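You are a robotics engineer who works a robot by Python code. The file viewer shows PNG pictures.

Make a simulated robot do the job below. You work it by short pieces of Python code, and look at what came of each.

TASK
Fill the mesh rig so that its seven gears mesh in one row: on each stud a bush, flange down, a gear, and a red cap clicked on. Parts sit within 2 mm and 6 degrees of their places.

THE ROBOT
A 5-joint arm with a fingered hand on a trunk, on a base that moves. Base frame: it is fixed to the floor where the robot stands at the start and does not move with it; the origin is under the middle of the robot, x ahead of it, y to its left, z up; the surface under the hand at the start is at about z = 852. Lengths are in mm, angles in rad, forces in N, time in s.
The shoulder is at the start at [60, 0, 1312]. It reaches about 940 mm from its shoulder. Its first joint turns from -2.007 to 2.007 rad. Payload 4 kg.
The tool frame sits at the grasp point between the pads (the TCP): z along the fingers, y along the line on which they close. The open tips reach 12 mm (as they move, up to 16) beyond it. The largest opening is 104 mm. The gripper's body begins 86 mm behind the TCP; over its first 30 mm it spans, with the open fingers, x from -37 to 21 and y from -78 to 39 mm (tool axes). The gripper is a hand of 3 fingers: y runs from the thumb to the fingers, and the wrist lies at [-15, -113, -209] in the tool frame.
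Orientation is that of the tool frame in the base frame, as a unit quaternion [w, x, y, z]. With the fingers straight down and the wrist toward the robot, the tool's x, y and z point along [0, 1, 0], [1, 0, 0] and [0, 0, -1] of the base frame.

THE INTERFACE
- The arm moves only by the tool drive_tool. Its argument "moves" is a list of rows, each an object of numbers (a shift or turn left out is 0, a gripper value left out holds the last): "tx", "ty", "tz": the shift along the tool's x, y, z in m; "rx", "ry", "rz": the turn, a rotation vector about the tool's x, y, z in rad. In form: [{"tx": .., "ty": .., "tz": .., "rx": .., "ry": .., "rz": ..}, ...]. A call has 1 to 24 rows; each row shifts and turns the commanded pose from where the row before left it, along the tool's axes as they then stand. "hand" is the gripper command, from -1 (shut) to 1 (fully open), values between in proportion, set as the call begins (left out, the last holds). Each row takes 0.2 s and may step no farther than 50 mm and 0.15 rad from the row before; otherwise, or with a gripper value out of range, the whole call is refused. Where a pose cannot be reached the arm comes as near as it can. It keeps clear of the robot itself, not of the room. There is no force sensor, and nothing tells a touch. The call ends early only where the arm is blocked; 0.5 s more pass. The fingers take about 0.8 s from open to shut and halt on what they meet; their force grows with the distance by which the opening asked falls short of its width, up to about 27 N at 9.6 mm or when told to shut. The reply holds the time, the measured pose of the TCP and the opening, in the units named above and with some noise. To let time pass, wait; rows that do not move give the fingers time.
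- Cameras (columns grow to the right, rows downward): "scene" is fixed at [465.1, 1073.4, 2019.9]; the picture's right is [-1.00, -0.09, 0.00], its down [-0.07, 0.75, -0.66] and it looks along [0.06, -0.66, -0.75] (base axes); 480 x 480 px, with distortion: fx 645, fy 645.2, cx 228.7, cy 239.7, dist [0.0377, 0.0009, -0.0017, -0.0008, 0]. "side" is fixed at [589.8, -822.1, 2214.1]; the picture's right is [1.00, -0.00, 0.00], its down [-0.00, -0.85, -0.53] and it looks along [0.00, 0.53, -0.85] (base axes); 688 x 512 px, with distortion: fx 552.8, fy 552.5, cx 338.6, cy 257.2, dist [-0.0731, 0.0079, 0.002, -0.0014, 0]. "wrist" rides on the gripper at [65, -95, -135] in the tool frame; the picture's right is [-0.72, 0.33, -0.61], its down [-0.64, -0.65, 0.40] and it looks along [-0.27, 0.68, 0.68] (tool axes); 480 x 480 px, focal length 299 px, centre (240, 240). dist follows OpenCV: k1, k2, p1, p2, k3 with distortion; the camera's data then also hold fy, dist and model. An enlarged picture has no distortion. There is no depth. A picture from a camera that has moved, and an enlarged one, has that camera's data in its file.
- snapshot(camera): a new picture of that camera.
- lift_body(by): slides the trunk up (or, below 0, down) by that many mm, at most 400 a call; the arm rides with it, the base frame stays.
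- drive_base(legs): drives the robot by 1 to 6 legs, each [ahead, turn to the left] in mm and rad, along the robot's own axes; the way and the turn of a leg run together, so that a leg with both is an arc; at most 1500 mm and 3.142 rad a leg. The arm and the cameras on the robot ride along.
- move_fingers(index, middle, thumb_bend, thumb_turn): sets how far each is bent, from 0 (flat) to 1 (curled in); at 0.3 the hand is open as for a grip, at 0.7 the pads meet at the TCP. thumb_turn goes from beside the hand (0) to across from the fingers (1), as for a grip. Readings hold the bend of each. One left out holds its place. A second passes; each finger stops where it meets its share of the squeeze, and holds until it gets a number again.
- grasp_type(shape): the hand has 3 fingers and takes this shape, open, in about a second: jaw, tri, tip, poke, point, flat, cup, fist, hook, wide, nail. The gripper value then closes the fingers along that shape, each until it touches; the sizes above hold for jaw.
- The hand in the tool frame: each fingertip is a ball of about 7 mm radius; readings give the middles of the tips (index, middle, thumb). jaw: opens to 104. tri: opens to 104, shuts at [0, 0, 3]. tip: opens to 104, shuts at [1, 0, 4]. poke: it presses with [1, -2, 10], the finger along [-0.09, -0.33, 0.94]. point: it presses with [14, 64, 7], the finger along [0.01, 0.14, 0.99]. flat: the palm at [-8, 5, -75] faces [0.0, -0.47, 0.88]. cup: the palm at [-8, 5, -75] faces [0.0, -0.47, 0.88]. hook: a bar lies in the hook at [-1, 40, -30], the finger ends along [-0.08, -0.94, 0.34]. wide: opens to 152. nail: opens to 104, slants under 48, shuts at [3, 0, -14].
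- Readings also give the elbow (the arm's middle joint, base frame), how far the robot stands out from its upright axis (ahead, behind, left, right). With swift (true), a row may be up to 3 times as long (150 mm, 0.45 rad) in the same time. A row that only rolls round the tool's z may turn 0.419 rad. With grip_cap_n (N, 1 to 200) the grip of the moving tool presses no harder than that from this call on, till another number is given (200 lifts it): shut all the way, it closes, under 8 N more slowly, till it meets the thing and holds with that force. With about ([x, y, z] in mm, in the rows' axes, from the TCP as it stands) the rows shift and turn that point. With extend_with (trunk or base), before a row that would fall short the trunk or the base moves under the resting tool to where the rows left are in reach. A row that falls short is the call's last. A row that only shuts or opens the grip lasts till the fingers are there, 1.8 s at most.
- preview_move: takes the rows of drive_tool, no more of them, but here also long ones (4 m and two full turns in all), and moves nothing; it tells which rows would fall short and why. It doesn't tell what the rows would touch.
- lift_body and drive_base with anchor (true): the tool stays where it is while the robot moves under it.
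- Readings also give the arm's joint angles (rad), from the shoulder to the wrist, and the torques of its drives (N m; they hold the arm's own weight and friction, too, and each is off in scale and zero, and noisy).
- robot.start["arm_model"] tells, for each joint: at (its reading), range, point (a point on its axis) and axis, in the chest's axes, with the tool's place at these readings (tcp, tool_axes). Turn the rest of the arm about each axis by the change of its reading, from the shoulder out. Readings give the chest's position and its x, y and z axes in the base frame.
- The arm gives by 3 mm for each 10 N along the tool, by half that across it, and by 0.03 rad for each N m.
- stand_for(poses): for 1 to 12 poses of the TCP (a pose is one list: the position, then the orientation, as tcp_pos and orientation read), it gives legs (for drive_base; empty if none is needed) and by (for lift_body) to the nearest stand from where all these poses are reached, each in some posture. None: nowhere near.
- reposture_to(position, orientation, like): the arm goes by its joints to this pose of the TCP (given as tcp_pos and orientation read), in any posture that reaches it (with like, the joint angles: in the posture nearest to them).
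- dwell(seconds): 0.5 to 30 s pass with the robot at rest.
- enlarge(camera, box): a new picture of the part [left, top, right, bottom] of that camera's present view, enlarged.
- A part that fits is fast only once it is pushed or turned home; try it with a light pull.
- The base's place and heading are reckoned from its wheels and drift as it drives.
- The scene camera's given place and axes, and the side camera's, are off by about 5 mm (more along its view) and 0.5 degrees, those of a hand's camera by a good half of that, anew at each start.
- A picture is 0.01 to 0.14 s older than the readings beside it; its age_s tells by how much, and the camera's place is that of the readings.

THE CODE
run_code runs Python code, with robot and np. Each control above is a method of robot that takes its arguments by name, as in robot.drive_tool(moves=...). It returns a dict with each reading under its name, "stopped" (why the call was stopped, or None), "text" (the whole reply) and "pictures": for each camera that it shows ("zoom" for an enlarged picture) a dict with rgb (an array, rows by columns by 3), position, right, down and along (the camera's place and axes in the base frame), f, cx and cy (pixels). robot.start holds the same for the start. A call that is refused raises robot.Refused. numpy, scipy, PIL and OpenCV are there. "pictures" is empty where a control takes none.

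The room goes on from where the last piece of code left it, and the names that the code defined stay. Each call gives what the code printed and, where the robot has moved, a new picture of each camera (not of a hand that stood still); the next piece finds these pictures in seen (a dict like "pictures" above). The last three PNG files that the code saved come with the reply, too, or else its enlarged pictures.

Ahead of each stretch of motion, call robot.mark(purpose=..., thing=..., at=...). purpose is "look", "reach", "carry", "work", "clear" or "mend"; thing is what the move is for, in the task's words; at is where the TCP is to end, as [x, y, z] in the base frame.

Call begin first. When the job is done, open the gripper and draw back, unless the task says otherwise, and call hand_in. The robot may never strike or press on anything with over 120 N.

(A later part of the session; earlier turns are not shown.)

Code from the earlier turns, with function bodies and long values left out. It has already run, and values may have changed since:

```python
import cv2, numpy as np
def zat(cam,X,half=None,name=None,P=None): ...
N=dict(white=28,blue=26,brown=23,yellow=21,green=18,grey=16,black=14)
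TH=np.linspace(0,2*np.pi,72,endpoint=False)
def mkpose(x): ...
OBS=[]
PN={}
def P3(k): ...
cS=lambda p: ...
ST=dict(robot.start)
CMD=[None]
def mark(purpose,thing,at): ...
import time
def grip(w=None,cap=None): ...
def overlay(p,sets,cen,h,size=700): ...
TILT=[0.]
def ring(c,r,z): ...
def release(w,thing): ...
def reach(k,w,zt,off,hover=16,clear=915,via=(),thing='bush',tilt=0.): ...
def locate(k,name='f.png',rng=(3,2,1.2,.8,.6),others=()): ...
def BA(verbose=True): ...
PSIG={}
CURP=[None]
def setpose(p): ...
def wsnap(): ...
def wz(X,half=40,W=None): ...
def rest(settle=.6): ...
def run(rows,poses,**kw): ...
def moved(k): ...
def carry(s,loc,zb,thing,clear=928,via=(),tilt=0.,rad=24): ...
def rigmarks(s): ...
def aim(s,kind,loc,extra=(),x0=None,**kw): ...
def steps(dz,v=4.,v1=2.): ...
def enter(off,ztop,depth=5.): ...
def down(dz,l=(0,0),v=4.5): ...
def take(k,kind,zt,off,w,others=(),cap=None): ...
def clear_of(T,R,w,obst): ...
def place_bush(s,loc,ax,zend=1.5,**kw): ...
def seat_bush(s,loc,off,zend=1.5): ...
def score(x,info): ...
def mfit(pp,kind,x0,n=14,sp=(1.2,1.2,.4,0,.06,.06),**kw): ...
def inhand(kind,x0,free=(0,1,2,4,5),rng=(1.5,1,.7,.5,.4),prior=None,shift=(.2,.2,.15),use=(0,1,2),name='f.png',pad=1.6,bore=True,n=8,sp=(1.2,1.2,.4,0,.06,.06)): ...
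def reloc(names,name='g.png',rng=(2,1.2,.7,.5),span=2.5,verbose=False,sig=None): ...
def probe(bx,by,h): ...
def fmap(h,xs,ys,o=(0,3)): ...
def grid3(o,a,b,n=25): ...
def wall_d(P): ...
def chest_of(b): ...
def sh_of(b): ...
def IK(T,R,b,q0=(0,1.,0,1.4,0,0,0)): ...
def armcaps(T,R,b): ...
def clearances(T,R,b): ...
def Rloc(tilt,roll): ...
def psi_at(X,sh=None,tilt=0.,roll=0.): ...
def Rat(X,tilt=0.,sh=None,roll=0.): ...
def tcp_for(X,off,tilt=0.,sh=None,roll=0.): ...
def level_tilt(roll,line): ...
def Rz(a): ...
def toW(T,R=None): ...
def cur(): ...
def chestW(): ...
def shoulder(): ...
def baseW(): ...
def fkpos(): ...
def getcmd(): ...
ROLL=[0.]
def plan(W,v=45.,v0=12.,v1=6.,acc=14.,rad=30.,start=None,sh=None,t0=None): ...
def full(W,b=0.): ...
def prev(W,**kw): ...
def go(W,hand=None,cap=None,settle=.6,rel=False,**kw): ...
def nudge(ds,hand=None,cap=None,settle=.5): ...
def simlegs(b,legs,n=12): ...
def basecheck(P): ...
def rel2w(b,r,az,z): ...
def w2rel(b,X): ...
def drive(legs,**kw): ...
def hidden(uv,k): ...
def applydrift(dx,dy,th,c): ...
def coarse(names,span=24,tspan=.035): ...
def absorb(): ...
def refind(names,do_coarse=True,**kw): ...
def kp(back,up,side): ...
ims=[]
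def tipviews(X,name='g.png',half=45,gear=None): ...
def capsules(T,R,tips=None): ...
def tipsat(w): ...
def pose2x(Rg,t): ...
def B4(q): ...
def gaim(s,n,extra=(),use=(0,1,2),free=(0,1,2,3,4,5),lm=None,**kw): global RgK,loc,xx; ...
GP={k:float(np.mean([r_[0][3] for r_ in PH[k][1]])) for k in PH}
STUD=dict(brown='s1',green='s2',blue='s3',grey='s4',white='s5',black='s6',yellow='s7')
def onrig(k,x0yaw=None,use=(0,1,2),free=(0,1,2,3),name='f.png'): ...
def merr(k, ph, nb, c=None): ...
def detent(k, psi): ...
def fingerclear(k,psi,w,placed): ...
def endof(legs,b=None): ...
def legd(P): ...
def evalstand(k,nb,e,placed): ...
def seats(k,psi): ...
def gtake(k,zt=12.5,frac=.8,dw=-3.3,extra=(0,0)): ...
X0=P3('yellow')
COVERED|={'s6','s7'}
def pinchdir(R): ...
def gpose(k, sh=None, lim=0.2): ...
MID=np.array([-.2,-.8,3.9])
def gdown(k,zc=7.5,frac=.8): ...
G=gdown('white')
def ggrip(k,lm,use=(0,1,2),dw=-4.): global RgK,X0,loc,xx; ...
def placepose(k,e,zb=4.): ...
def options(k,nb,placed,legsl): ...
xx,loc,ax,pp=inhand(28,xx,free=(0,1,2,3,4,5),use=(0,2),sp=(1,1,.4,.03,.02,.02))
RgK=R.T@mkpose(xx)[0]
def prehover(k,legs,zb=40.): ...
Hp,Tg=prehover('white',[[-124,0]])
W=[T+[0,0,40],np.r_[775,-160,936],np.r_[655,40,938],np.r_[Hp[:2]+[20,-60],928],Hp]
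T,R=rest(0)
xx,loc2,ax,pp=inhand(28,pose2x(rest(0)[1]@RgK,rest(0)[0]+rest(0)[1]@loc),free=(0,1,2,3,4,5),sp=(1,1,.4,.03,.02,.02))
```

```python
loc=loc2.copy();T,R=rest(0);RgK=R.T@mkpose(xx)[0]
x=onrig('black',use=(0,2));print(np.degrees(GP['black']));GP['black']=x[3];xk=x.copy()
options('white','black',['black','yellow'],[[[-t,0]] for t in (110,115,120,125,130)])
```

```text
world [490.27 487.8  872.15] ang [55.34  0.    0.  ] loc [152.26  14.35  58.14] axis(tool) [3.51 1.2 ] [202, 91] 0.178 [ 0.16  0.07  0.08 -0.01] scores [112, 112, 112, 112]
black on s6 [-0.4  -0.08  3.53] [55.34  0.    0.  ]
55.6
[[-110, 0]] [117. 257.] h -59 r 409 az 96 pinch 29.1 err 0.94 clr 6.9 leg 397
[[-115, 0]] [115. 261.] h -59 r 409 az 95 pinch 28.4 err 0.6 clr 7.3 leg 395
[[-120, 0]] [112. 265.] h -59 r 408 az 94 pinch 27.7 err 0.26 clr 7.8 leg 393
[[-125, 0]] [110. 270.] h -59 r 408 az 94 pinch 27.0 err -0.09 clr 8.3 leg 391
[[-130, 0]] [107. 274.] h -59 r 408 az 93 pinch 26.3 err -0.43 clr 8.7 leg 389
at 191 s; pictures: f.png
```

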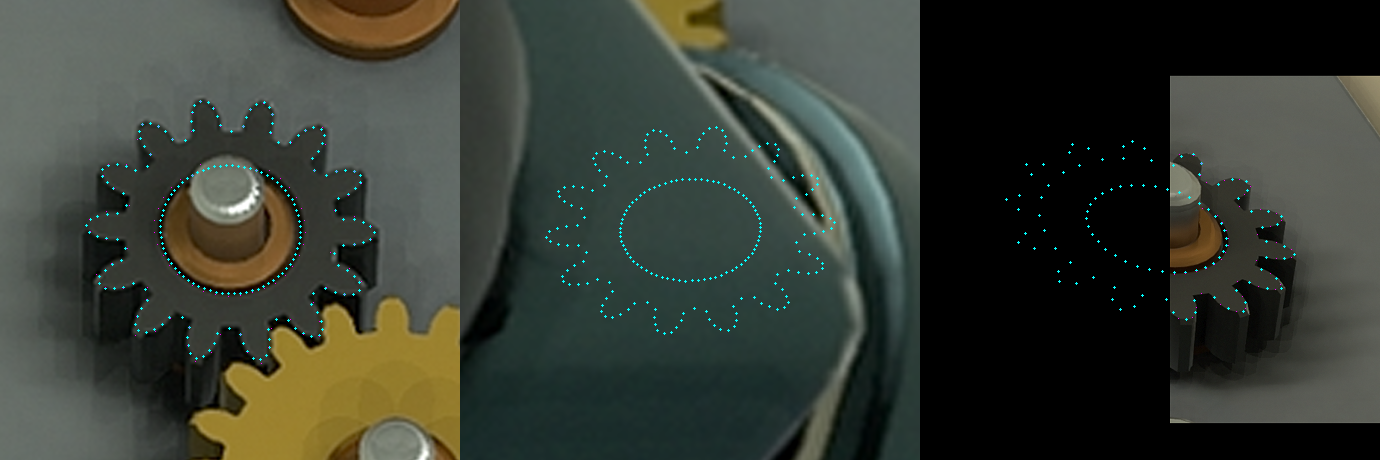

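```python
drive([[-120,0]])
refind(['s4','s3','s2','s1','blue','c6','c7'])
xx,loc2,off,pp=gaim('s5',28,lm=['s4','s3','s2','s1','blue','c6','c7'])
loc=loc2.copy();T,R=rest(0);RgK=R.T@mkpose(xx)[0]
options('white','black',['black','yellow'],[[]])
```

```text
stopped None t 192.8 base [ 111.72  267.41   -1.03 1172.6 ] wanted [112.29 265.28  -1.04] odo [122.2, 267.7, -1.027] cmd [484.79 445.94 920.17] cmd-rode [-0.4  -1.54  1.69] fk-cmd [-0.82  1.01 -0.59]
coarse [2.62 1.   0.   0.  ] 5
s4 [0. 0.] BAD; s3 [ 0.2 -0.6]; s2 [ 0.3 -0.5]; c6 [-0.5 -0.1]; c7 [-0.4 -0.3]
true-cmd [-0.21  0.67  0.23] [-0.01  0.02  0.11] fk-cmd [-0.82  1.01 -0.59]
drift [-7.11 -0.82] -0.59 base [ 112.19  268.76   -1.04 1172.6 ]
s4 [0. 0.] BAD; s3 [-0.2  0.1]; s2 [-0.1  0.1]; c6 [-0.5 -0.1]; c7 [-0.4 -0.2]
true-cmd [ 0.02 -0.01  0.15] [-0.01  0.   -0.01] fk-cmd [-0.82  1.01 -0.59]
s4 [0. 0.] BAD; s3 [-0.2  0.1]; s2 [-0.1  0.1]; c6 [-0.5 -0.1]; c7 [-0.4 -0.2]
true-cmd [ 0.02 -0.01  0.14] [-0.01 -0.   -0.01] fk-cmd [-0.82  1.01 -0.59]
world [485.38 447.98 907.75] ang [58.96  0.1  -0.7 ] loc [ 0.55  0.17 12.62] axis(tool) [3.76 0.51] [215, 140, 213] 0.134 [ 0.12  0.06  0.05  0.09  0.05 -0.06] scores [242, 241, 241, 241]
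OFF [ 8.1   0.02 39.13] yaw/tilt [58.96  0.1  -0.7 ] pred [ 7.87 -0.71 39.5 ] [59.92  0.29 -0.73]
[] [112. 269.] h -59 r 406 az 94 pinch 27.2 err -0.46 clr 8.1 leg 390
at 193 s; pictures: scene, wrist, side, g.png, f.png
```

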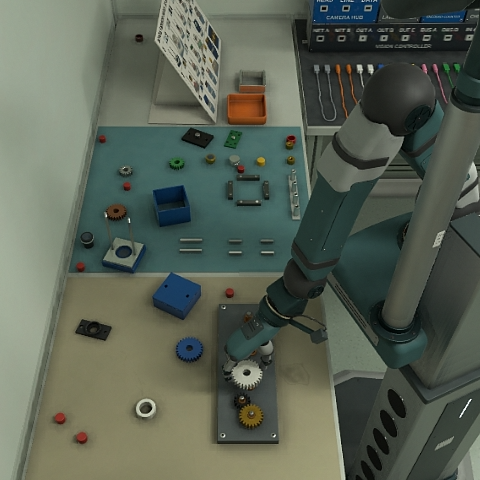

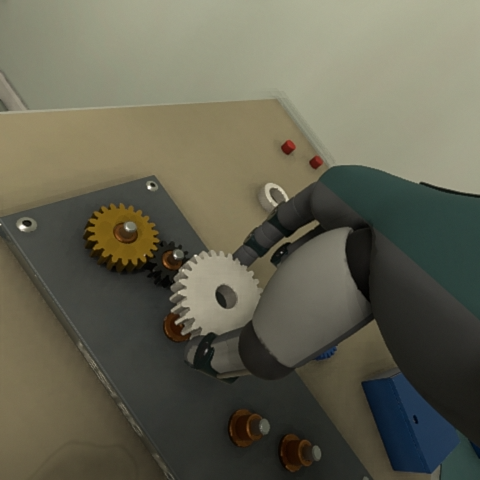

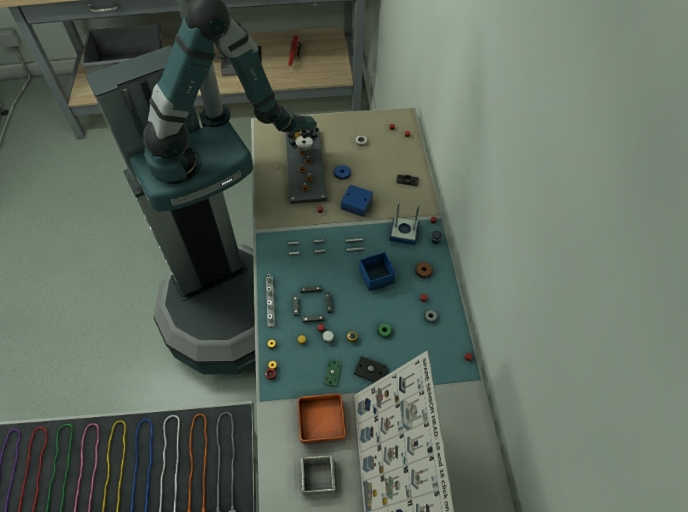

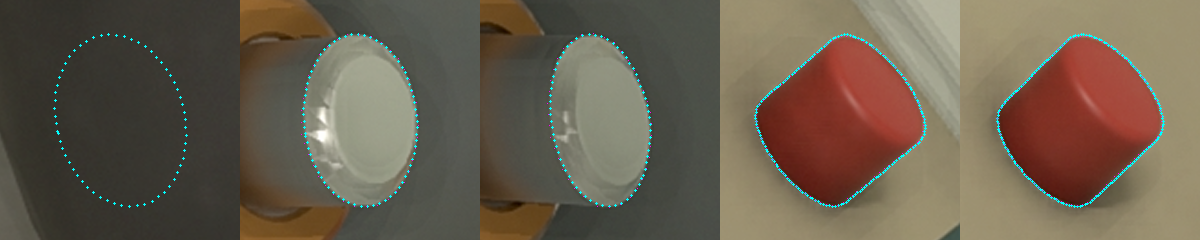

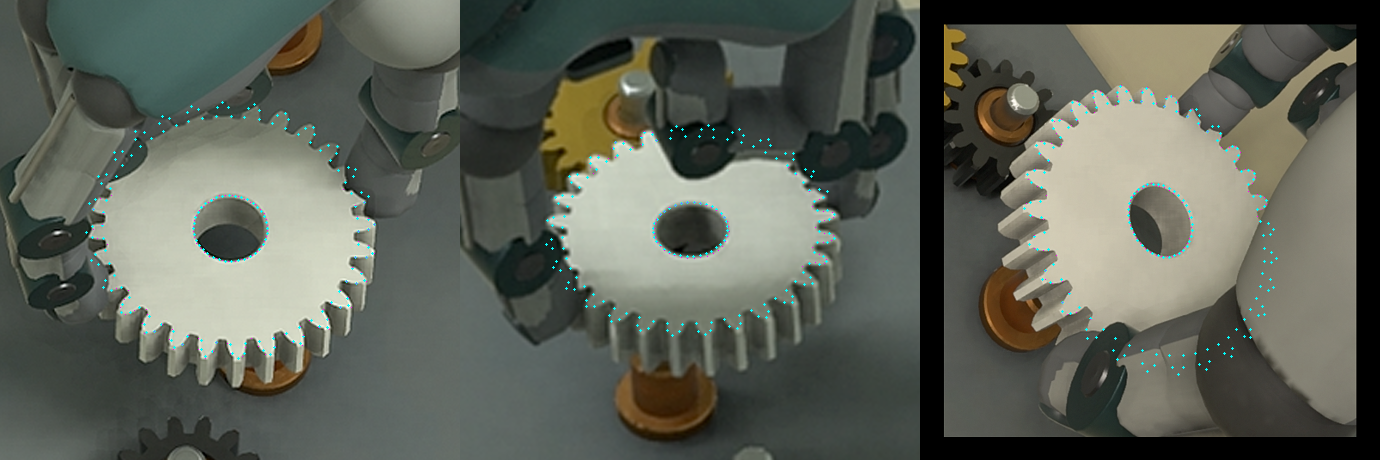

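```python
def gover(off,dro=0.,zb=20.5):
    d=np.r_[-off[:2],0];dz=off[2]-zb;a=max(off[2]-28.5,2.);b_=dz-a
    nudge([np.r_[.35*d+[0,0,-.2*a],0,.4*dro],np.r_[.45*d+[0,0,-.4*a],0,.4*dro],np.r_[.2*d+[0,0,-.4*a],0,.2*dro],[0,0,-.6*b_,0,0],[0,0,-.4*b_,0,0]])
gover(off,np.radians(-1.8))
LM=['s3','s2','s1','blue','c6','c7']
xx,loc2,off,pp=gaim('s5',28,lm=LM)
loc=loc2.copy();T,R=rest(0);RgK=R.T@mkpose(xx)[0]
options('white','black',['black','yellow'],[[]]);print(merr('white',xx[3],'black'))
```

```text
5 rows; cmd [477.47 446.58 901.54] fk-cmd [ 1.05 -1.14  0.84] w 51.7 torq [-0.8, -12.18, -2.31, -0.94] t 194.3
s3 [-1.   1.9]; s2 [-1.  2.]; c6 [-0.4  1.7]; c7 [-0.7  1.6]
true-cmd [ 0.39 -1.4   0.49] [ 0.08 -0.08  0.03] fk-cmd [ 1.05 -1.14  0.84]
world [477.82 446.22 889.52] ang [60.9  -0.93 -1.07] loc [ 0.41  0.2  12.54] axis(tool) [3.68 0.69] [208, 144, 222] 0.149 [-0.03 -0.14  0.09  0.05 -0.08 -0.06] scores [240, 240, 240, 240]
OFF [ 0.58 -1.77 20.84] yaw/tilt [60.9  -0.93 -1.07] pred [ 0.49 -1.66 20.76] [60.84 -0.91 -1.27]
[] [114. 267.] h -59 r 406 az 94 pinch 29.1 err 0.5 clr 6.9 leg 390
0.3272688528190918
at 194 s; pictures: scene, wrist, side, g.png, f.png
```

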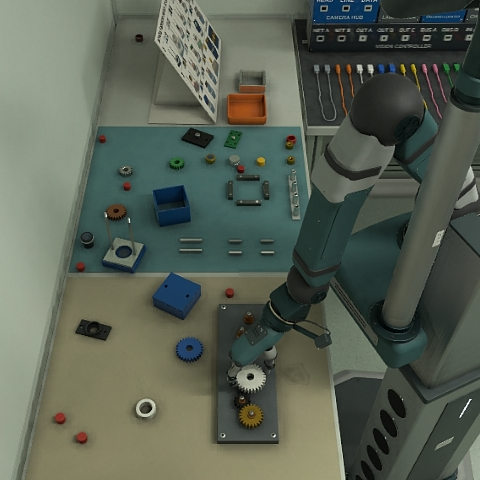

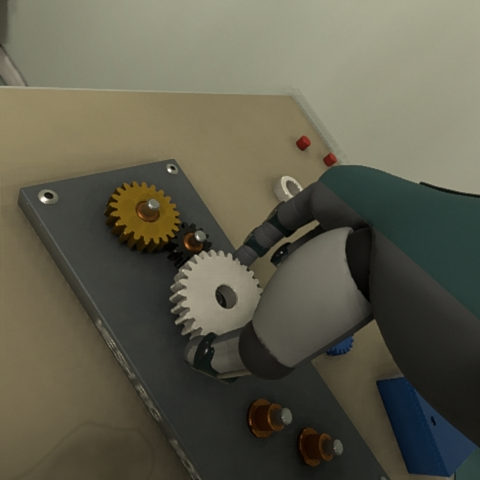

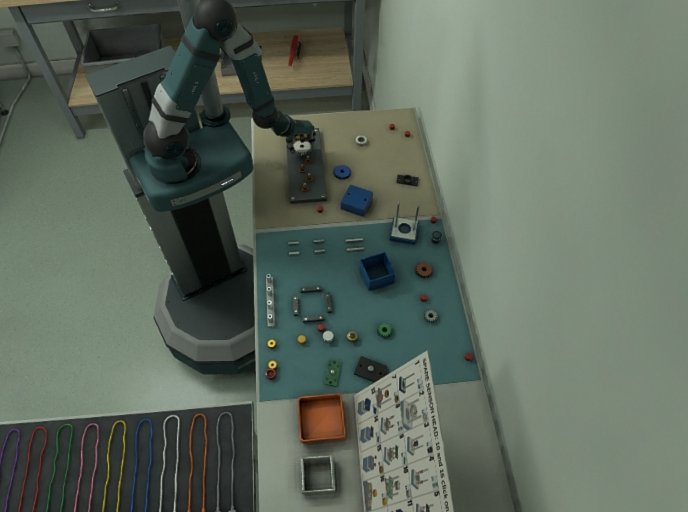

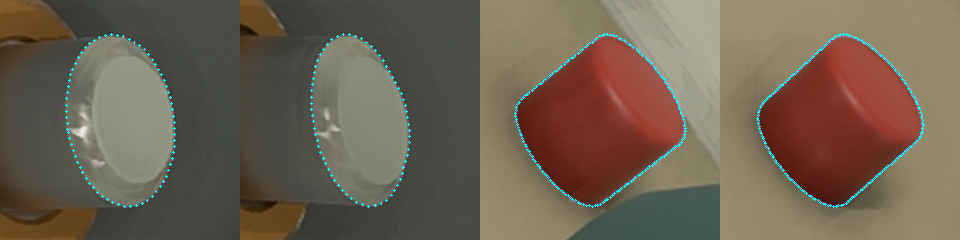

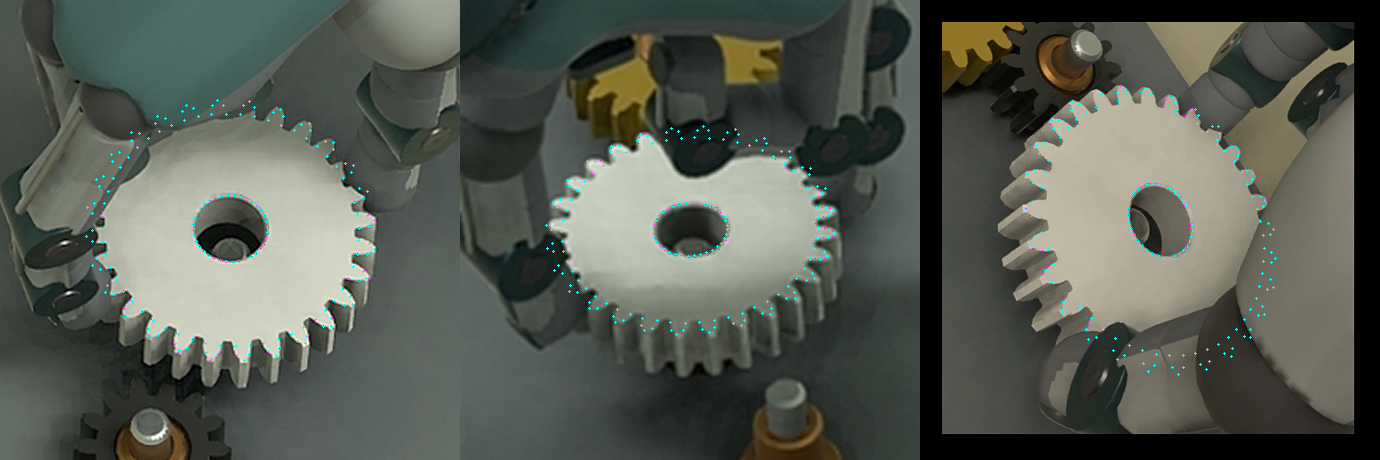

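```python
enter(off*[.8,.8,1],17.,4.5)
xx,loc2,off,pp=gaim('s5',28,lm=LM)
print(merr('white',xx[3],'black'))
```

```text
6 rows; cmd [477.01 448.   893.2 ] fk-cmd [ 0.8  -0.74  0.13] w 51.7 torq [-1.3, -12.88, -2.31, -0.91] t 195.9
s3 [-0.7  0.9]; s2 [-0.7  1. ]; c6 [0.6 1.6]; c7 [0.5 1.6]
true-cmd [ 0.61 -0.75  0.01] [ 0.09 -0.08  0.08] fk-cmd [ 0.8  -0.74  0.13]
world [477.39 448.23 880.92] ang [61.2  -1.1  -1.27] loc [ 0.46  0.03 12.32] axis(tool) [3.93 0.61] [207, 144, 220] 0.162 [-0.05 -0.01  0.08 -0.02 -0.04  0.01] scores [227, 227, 227, 227]
OFF [ 0.19  0.25 12.2 ] yaw/tilt [61.2  -1.1  -1.27] pred [ 0.37  0.3  11.99] [61.33 -0.92 -1.07]
0.4743766529285894
at 196 s; pictures: scene, wrist, side, g.png, f.png
```

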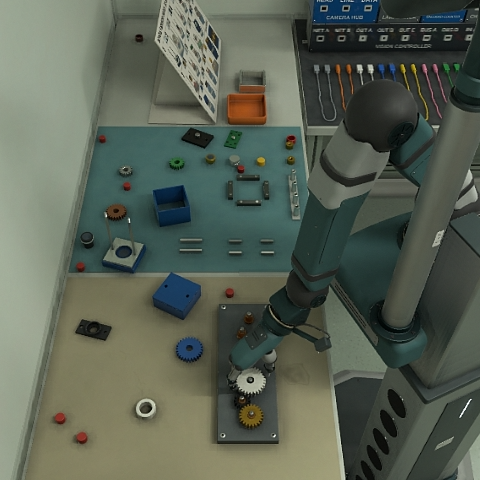

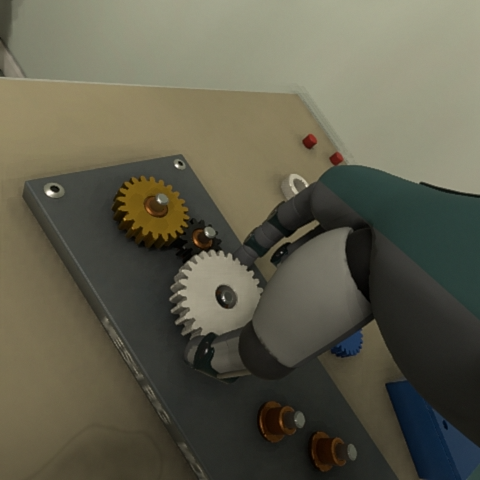

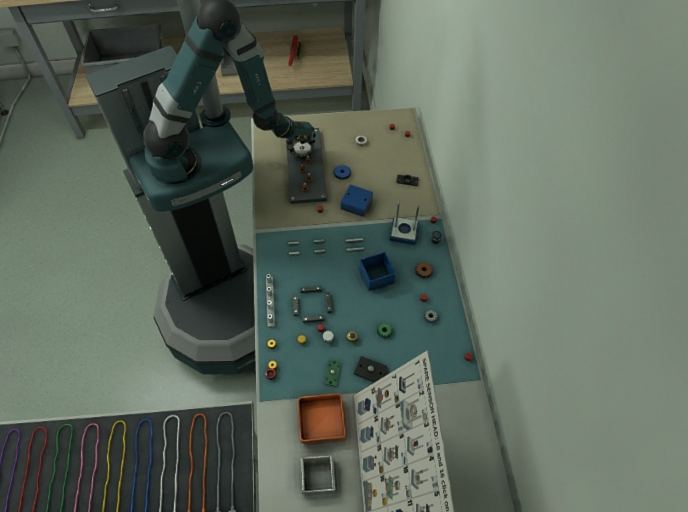

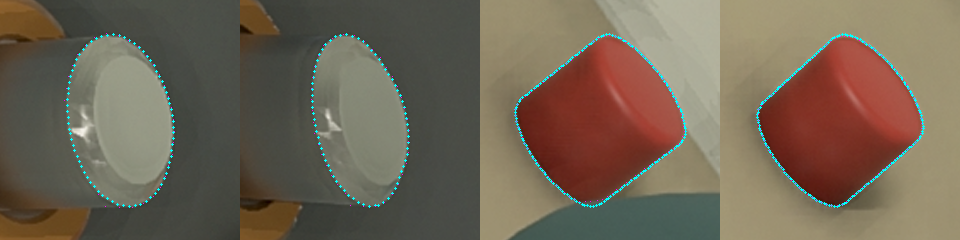

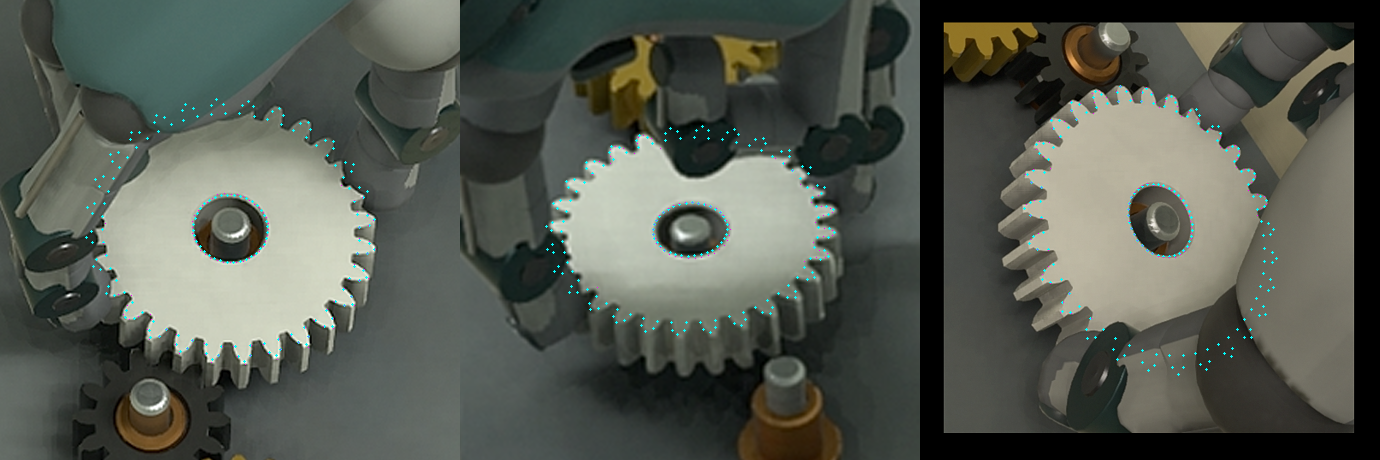

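```python
down(-7.8,(0,0))
release(65,'white gear')
GP['white']=xx[3];COVERED.add('s5')
reloc(LM)
x=onrig('white',free=(0,1,2,3,4,5));GP['white']=x[3];GC={'white':x[:3].copy()}
def merr2(k,ph,nb):
    # as merr, with the neighbour's measured centre
    a=GC[nb][:2];b=P3(STUD[k])[:2];th=np.arctan2(*(b-a)[::-1])
    u=(GP[nb]-th)*N[nb]/(2*np.pi)+(ph-th-np.pi)*N[k]/(2*np.pi)-.5
    return ((u+.5)%1-.5)*2*np.pi
def stands(k,nb,placed,legsl):
    for legs in legsl:
        e,P=endof(legs) if legs else (baseW(),np.array([baseW()[:3]]));sh=sh_of(e)
        tl,ro,rot,m=gpose(k,sh);p0=pinchdir(Rat(P3(k),tl,sh,ro));p1=pinchdir(Rat(P3(STUD[k]),tl,sh,ro))
        r1,az=w2rel(e,P3(STUD[k]))
        print(legs,e[:2].round(),round(np.degrees(e[2])),'r',round(np.hypot(*(P3(k)-sh)[:2])),'r1',round(r1),'az',round(np.degrees(az)),'roll',round(np.degrees(ro),1),'pinch',np.degrees([p0,p1]).round(1),'err',round(merr2(k,GP[k]+rot+p1-p0,nb),2),'clr',round(fingerclear(k,p1,2*N[k]+8,placed),1),basecheck(P))
stands('grey','white',['white','black'],[[]]+[[[t,0]] for t in range(15,180,20)])
```

```text
3 rows; cmd [477.01 448.   885.4 ] fk-cmd [ 0.02 -0.12  0.92] w 51.3 torq [-0.74, -13.32, -1.57, -0.85] t 196.9
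grip w 66.5 [0.45, 0.94, 0.44, 1.0] [[0.4, 39.0, 4.5], [-8.7, -2.9, -48.2], [1.9, -41.3, 3.2]] t 198.2 None
s3 [-0.5  0.4]; s2 [-0.6  0.6]; c6 [0.3 0.6]; c7 [0.2 0.6]
true-cmd [ 0.32 -0.29  0.13] [ 0.06 -0.05  0.02] fk-cmd [0.79 0.38 0.74]
world [476.64 448.66 872.22] ang [59.42  0.05 -0.33] loc [ 0.61 -0.43 13.34] axis(tool) [2.51 0.9 ] [226, 169, 196] 0.174 [-0.1   0.01 -0.01  0.01 -0.01 -0.  ] scores [228, 228, 228, 228]
white on s5 [-0.54  0.68  3.5 ] [59.42  0.05 -0.33]
[] [114. 267.] -59 r 792 r1 403 az 88 roll -5.2 pinch [-24.1  31.1] err -2.43 clr 9.1 [ 90. 100. 661.]
[[15, 0]] [121. 255.] -59 r 779 r1 403 az 90 roll -4.3 pinch [-24.3  32.4] err -2.05 clr 8.5 [ 91.  93. 647.]
[[35, 0]] [131. 237.] -59 r 762 r1 403 az 93 roll -3.4 pinch [-24.2  34.5] err -1.47 clr 7.5 [ 91.  85. 629.]
[[55, 0]] [142. 220.] -59 r 746 r1 405 az 96 roll -2.6 pinch [-24.1  36.6] err -0.89 clr 6.6 [ 92.  76. 611.]
[[75, 0]] [152. 203.] -59 r 729 r1 407 az 99 roll -1.4 pinch [-24.2  38.4] err -0.39 clr 5.9 [ 93.  68. 593.]
[[95, 0]] [162. 186.] -59 r 713 r1 411 az 101 roll -0.3 pinch [-24.3  40.1] err 0.1 clr 5.1 [ 93.  59. 575.]
[[115, 0]] [172. 168.] -59 r 697 r1 415 az 104 roll 0.0 pinch [-23.6  42.6] err 0.79 clr 4.2 [ 94.  50. 556.]
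[[135, 0]] [182. 151.] -59 r 681 r1 420 az 107 roll 0.6 pinch [-23.1  44.8] err 1.4 clr 3.3 [ 95.  42. 538.]
[[155, 0]] [192. 134.] -59 r 666 r1 427 az 109 roll 1.7 pinch [-23.   46.4] err 1.84 clr 2.8 [ 95.  33. 520.]
[[175, 0]] [203. 117.] -59 r 650 r1 434 az 112 roll 2.9 pinch [-22.9  47.9] err 2.27 clr 2.2 [ 96.  25. 502.]
at 198 s; pictures: scene, wrist, side, g.png, f.png
```

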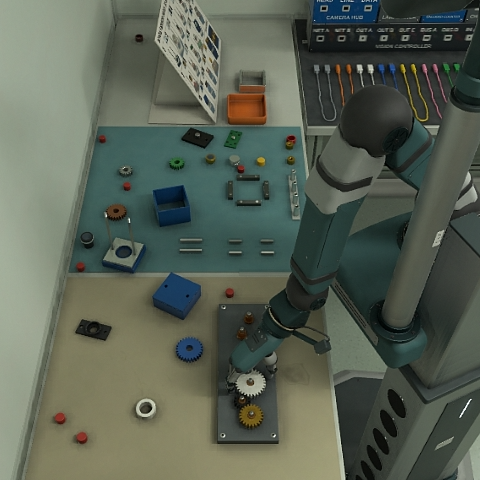

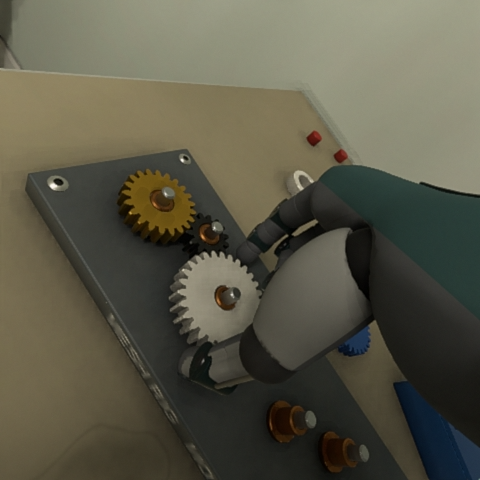

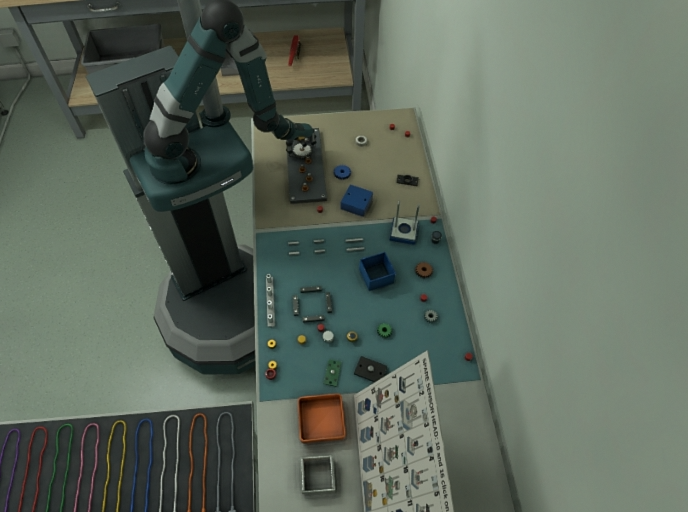

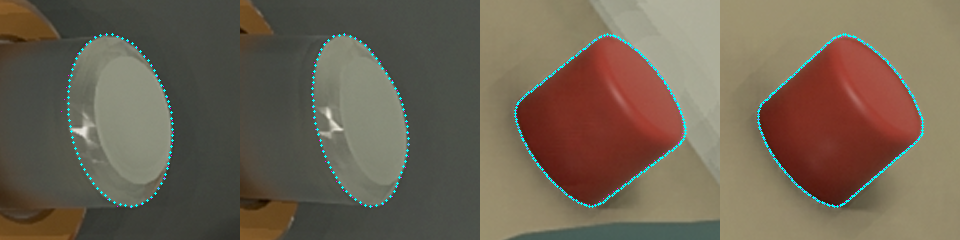

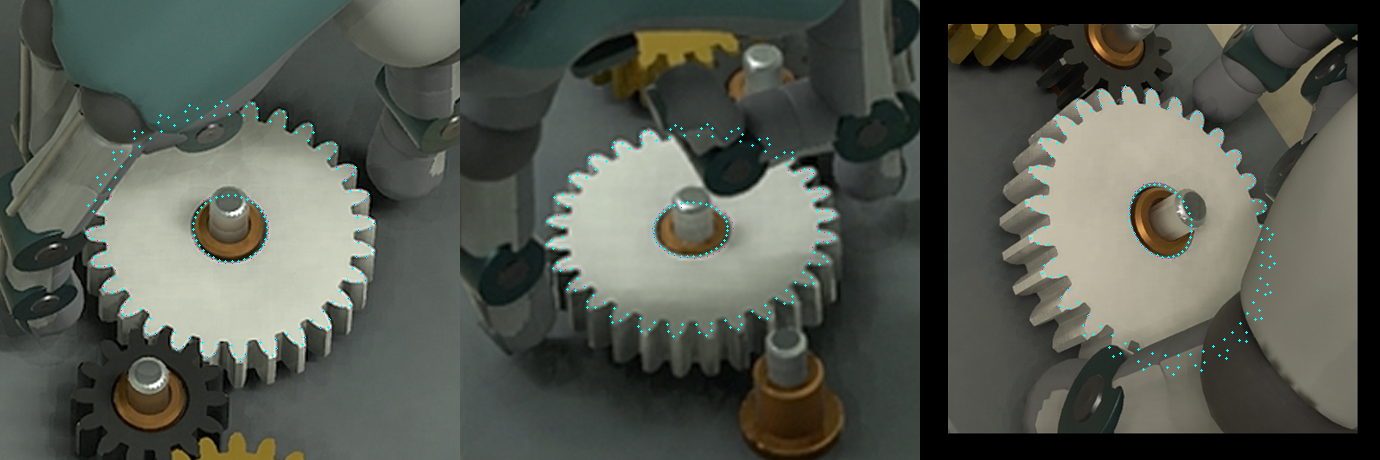

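```python
def lift(thing,dz=42):
    T,R=rest(0);mark('clear',thing,T+[0,0,dz]);go([T+[0,0,dz]],v0=8,v1=12,settle=0.)
def greach(k,via,lm,w=None,hover=25):
    tl,ro,rot,m=gpose(k);print('tilt,roll,turn',np.degrees([tl,ro,rot]))
    H=P3(k)+[0,0,11.5+hover];u=(H-shoulder())[:2];u/=np.linalg.norm(u)
    n=len(via);t0,r0=TILT[0],ROLL[0]
    W=[np.r_[v,t0+(tl-t0)*(i+1)/(n+1),r0+(ro-r0)*(i+1)/(n+1)] for i,v in enumerate(via)]
    last=np.array(via[-1][:2]) if n else CMD[0][0][:2];u=(last-H[:2])/np.linalg.norm(last-H[:2])
    W+=[np.r_[H+np.r_[8*u,16],tl,ro],np.r_[H,tl,ro]]
    prev(W);go(W,hand=2*N[k]+18 if w is None else w,rad=60)
    refind([k]+lm)
    T,R=rest(0);print('hover',T-P3(k),np.degrees(seats(k,pinchdir(R))[1]))
lift('white gear')
mark('reach','grey gear',P3('grey')+[0,0,11.5])
drive([[90,0]])
stands('grey','white',['white','black'],[[]])
greach('grey',[[645,70,936],[775,-90,932]],['c2','c1','brown','green'])
```

```text
3 rows; cmd [477.33 447.71 927.53] read-cmd [-0.67  0.28  0.17] fk-cmd [-1.1   0.6   0.58] w 66.4 t 199.2
stopped None t 200.8 base [ 157.58  190.59   -1.03 1172.6 ] wanted [159.28 189.88  -1.04] odo [163.3, 191.0, -1.026] cmd [520.86 371.86 928.75] cmd-rode [-0.26  0.36  1.98] fk-cmd [-0.83  0.32 -1.38]
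[] [158. 191.] -59 r 719 r1 411 az 100 roll -0.6 pinch [-24.3  39.5] err -0.08 clr 5.4 [135.  63. 580.]
tilt,roll,turn [ 1.2  -0.57 -0.67]
17 rows: every row is in reach
17 rows; cmd [ 847.22 -148.09  888.96] read-cmd [ 0.34 -3.89 -3.36] fk-cmd [-0.08 -4.11 -3.27] w 49.9 t 204.5
coarse [ 0.75 -2.   -3.   -0.01] 2
grey [-1.4  0.1]; c2 [-1.4  1.4] BAD
true-cmd [1.23 0.15 0.41] [-0.1   0.04 -0.06] fk-cmd [-0.12 -4.11 -3.27]
drift [-6.52  3.99] -1.11 base [ 160.27  193.4    -1.04 1172.6 ]
grey [-0.2  0.3]; c2 [-0.2  1.5] BAD
true-cmd [ 0.13 -0.14  0.15] [-0.02 -0.01 -0.  ] fk-cmd [-0.11 -4.11 -3.27]
hover [-0.63 -3.01 36.65] -1.182087111026305
at 205 s; pictures: scene, wrist, side, g.png
```

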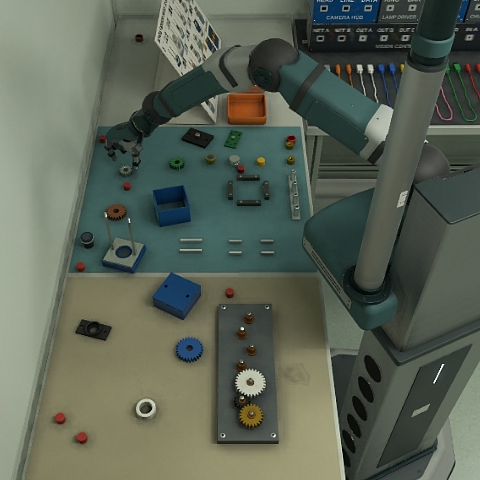

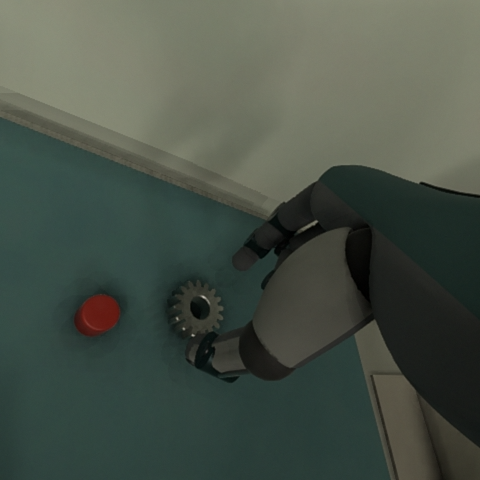

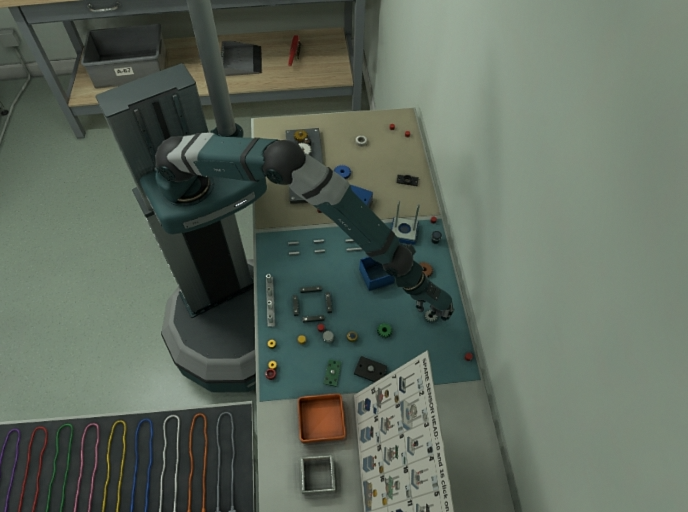

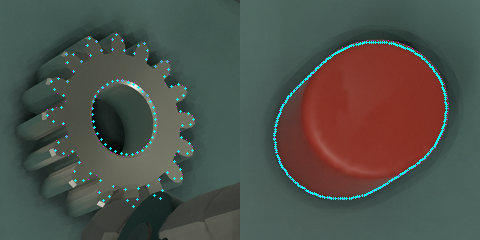

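```python
print(type(PSIG),list(PSIG.items())[-2:] if isinstance(PSIG,dict) else PSIG)
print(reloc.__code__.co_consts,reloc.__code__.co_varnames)
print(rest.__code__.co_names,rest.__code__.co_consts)
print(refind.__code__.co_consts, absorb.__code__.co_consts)
tipviews(P3('grey')+[0,0,25],half=45)
T,R=rest(0)
p=cS(zat('scene',T,30))
ims=overlay(p,[T+R@np.array(t_)+7*np.c_[np.cos(TH),np.sin(TH)]@np.array([p['right'],p['down']]) for t_ in (ST['fingertips'][0],ST['fingertips'][2])],T,200)
ims.save('a.png')
```

```text
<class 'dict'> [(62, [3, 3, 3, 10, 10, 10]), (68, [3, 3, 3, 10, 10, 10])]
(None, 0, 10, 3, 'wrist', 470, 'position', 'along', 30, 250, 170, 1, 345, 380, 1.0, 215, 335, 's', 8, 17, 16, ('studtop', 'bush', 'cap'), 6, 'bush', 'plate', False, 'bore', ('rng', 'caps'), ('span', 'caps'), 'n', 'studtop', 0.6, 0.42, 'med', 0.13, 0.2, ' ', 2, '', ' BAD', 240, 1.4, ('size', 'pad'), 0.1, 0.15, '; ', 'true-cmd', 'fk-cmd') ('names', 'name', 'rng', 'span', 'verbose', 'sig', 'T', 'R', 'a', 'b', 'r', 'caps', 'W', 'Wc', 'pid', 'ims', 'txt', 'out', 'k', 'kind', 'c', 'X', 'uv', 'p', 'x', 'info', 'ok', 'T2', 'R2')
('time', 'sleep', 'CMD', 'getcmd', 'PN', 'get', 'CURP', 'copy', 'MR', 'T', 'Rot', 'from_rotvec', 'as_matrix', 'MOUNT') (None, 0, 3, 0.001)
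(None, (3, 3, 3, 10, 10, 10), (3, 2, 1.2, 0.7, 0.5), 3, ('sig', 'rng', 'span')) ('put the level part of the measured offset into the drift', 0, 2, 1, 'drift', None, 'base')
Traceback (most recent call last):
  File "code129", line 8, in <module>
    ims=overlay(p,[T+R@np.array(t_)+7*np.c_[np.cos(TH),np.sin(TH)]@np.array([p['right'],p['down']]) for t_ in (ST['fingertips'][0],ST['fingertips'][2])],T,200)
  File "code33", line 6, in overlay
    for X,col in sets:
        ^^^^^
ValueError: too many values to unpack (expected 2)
at 205 s; pictures: g.png
```

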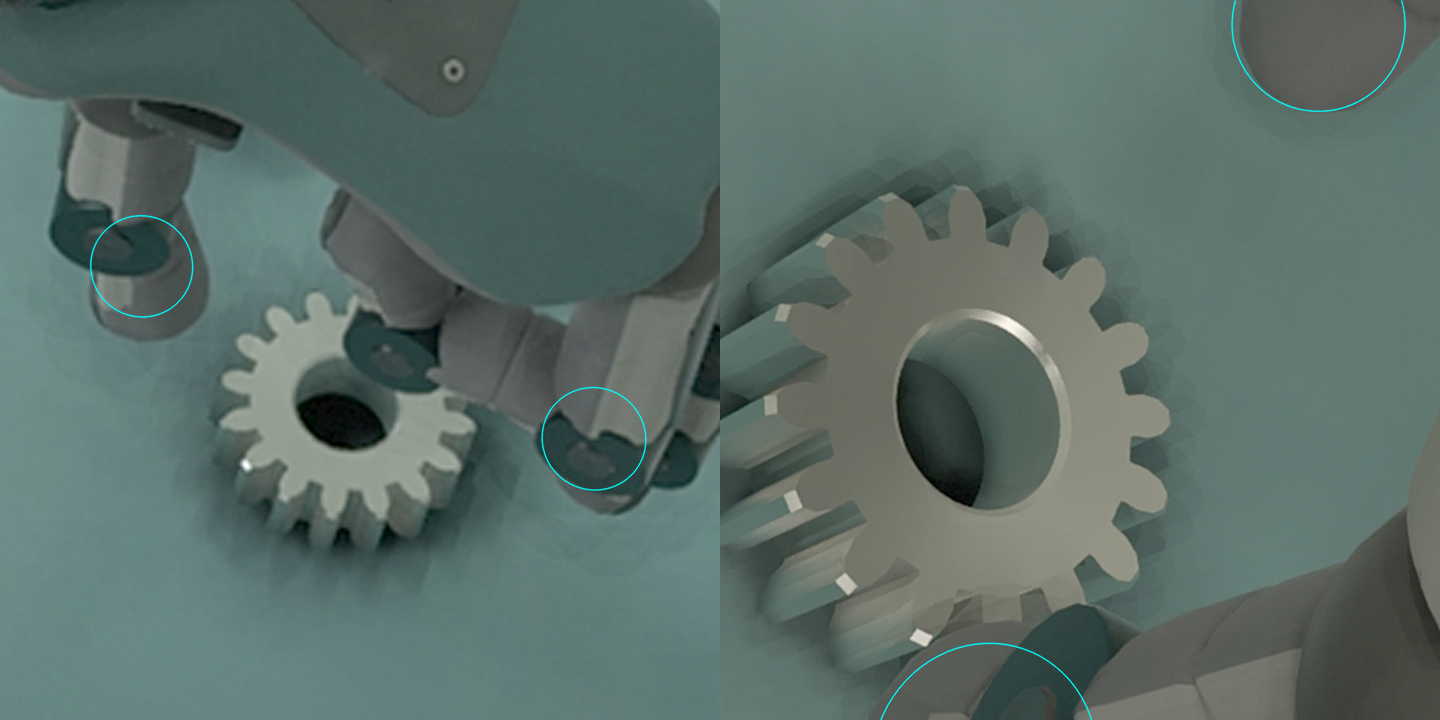

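```python
def reloc_z(names,dz,sig=(3,3,3,10,10,10)):
    # landmark fit started from a shifted height; the commanded pose is left as it is
    T0,R0=CMD[0];CMD[0]=(T0+[0,0,dz],R0);old=CURP[0];CURP[0]=None
    OBS[:]=[o for o in OBS if o[1]!=old]
    reloc(names,sig=sig,rng=(3,2,1.2,.7,.5),span=3)
    T,R=rest(0);CMD[0]=(T0,R0);return T,R
print(OBS[-1])
Tt,Rt=reloc_z(['grey','c2'],-3.)
print(Tt-P3('grey'),Tt-CMD[0][0])
```

```text
('wrist', 69, array([ 785.63,  -51.01, 1022.46]), array([[-0.02, -0.78,  0.63],
       [-0.85, -0.31, -0.41],
       [ 0.52, -0.54, -0.66]]), 'grey', array([-0.13,  0.22,  0.97]), np.float64(0.0007746305511306664))
grey [-1.5  2. ]; c2 [-0.9  2.1]
true-cmd [ 1.46 -1.86  0.21] [-0.13 -0.2  -0.45] fk-cmd [-0.11 -4.11 -0.27]
[ 0.71 -4.72 33.71] [ 1.46 -1.86 -2.79]
at 205 s; pictures: g.png
```

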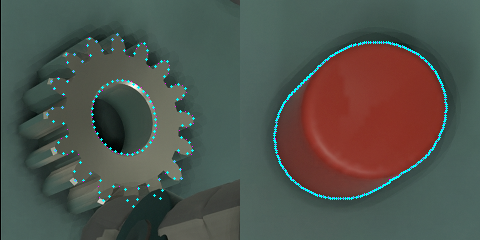

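```python
G=gdown('grey')
def fkdz(): return float((fkpos()-CMD[0][0])[2])
Tt,Rt=reloc_z(['grey','c2'],float(np.clip(fkdz()-.5,-3,2)))
print(Tt-G,fkpos()-G)
tipviews(P3('grey')+[0,0,10],half=42)
```

```text
seat offset [-0. -0.] turn -0.7349958107145954 move [  0.03   4.65 -25.29]
5 rows; cmd [ 846.49 -146.29  863.67] fk-cmd [-1.44 -1.55  0.28] w 49.9 torq [-0.75, -20.67, -5.03, -0.66] t 205.7
grey [-0.8 -1. ]; c2 [-0.2 -1.2]
true-cmd [0.43 1.48 0.67] [-0.03 -0.06 -0.41] fk-cmd [-1.44 -1.55  0.5 ]
[-1.03  3.34  0.24] [-2.9   0.32  0.07]
at 206 s; pictures: scene, wrist, side, g.png
```

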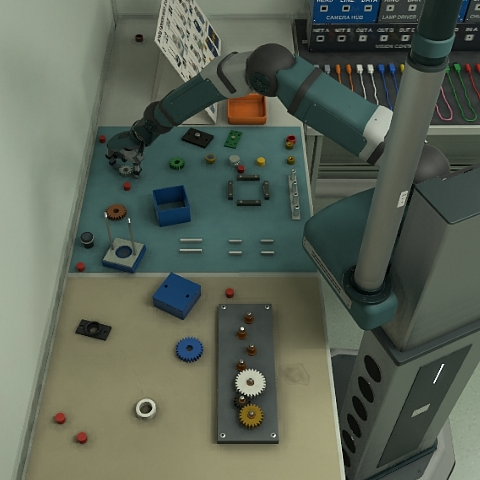

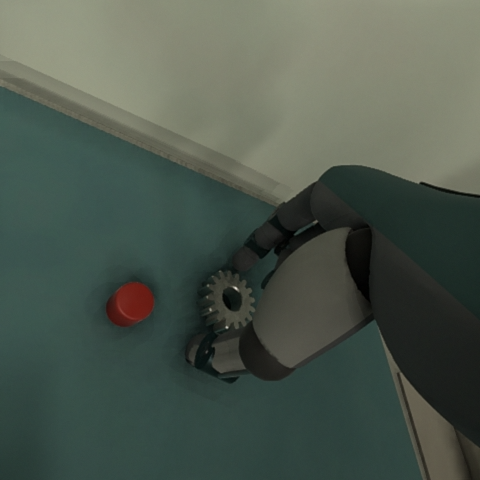

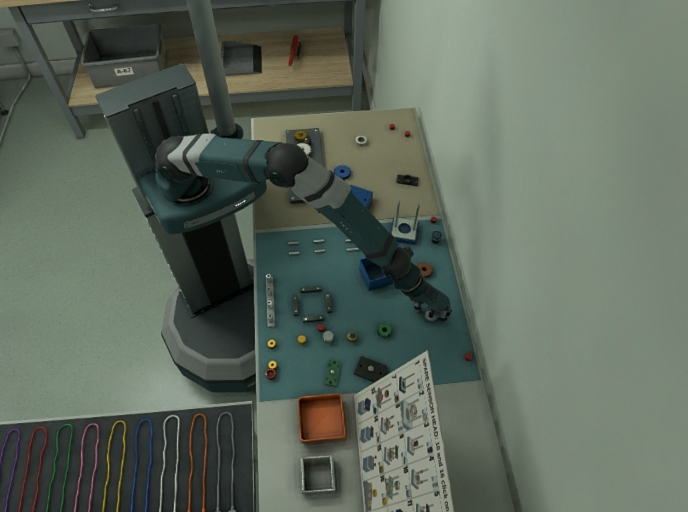

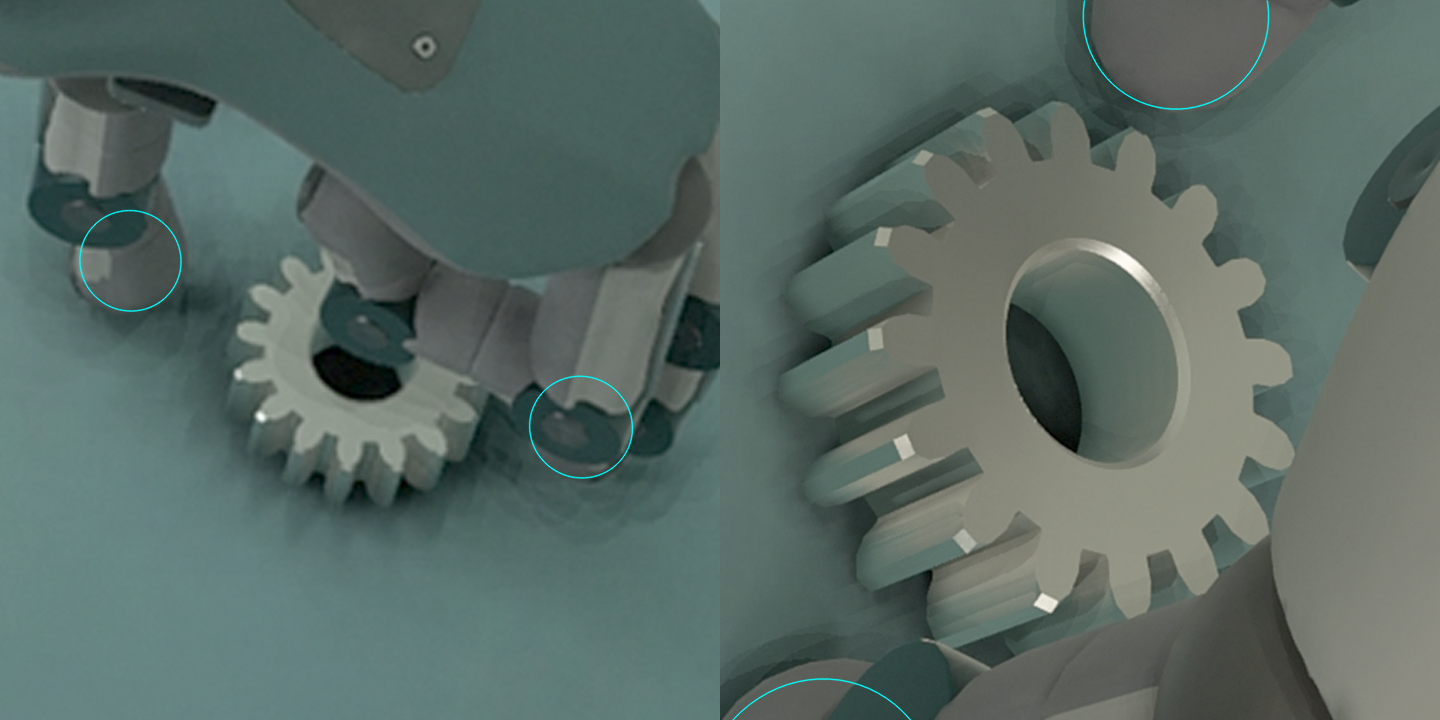

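```python
def reloc_z(names,dz,sig=(3,3,3,10,10,10)):
    T0,R0=CMD[0];CMD[0]=(T0+[0,0,dz],R0);old=CURP[0];CURP[0]=None
    OBS[:]=[o for o in OBS if not(o[0]=='wrist' and o[1]==old and old is not None)]
    reloc(names,sig=sig,rng=(3,2,1.2,.7,.5),span=3)
    pid=CURP[0];CMD[0]=(T0,R0)
    OBS[:]=[(o[0],o[1],o[2]-[0,0,dz])+tuple(o[3:]) if (o[0]=='wrist' and o[1]==pid) else o for o in OBS]
    if pid in PN: PN[pid]=np.array(PN[pid],float)+[0,0,dz,0,0,0]
    return rest(0)
nudge([[.5,-1.7,.2],[.4,-1.4,-.2]])
reloc(['grey','c2']);T,R=rest(0);print(T-G,R.T@(T-G))
if abs((R.T@(T-G))[0])<1.3:
    ggrip('grey',['c2'],dw=-7.,use=(0,2))
    options('grey','white',['white','black'],[[]]);print(merr2('grey',placepose('grey',baseW())[2][3],'white'))
```

```text
2 rows; cmd [ 847.39 -149.39  863.67] fk-cmd [-0.6   0.06  0.58] w 50.1 torq [-0.16, -21.89, -5.82, -0.79] t 206.5
grey [-1.  -2.3]; c2 [-0.3 -2.4]
true-cmd [ 0.75  2.02 -0.23] [ 0.01  0.12 -0.18] fk-cmd [-0.6   0.06  0.58]
[ 0.19  0.78 -0.44] [ 0.8  -0.16  0.43]
grip w 32.0 [0.61, 0.96, 0.59, 1.0] [[11.8, 17.6, 3.5], [-8.5, -3.3, -51.8], [-7.0, -18.0, 0.3]] t 207.6 None
c2 [-0.2 -2. ]
true-cmd [ 0.37  1.69 -0.55] [ 0.05  0.13 -0.05] fk-cmd [-0.58 -0.04  0.29]
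world [ 847.96 -145.22  853.05] ang [ 4.56  3.27 -2.76] loc [ 2.38 -1.05 10.04] axis(tool) [-4.34  0.  ] [127, 61] 0.219 [-0.08 -0.08 -0.04  0.05] scores [44, 42, 36, 29]
moved by [0.89 3.04 0.56] -5.5963606653460545 [ 3.27 -2.76]
[] [160. 194.] h -60 r 408 az 100 pinch 39.0 err -1.32 clr 5.4 leg 431
-1.4373340644592298
at 208 s; pictures: scene, wrist, side, g.png, f.png
```

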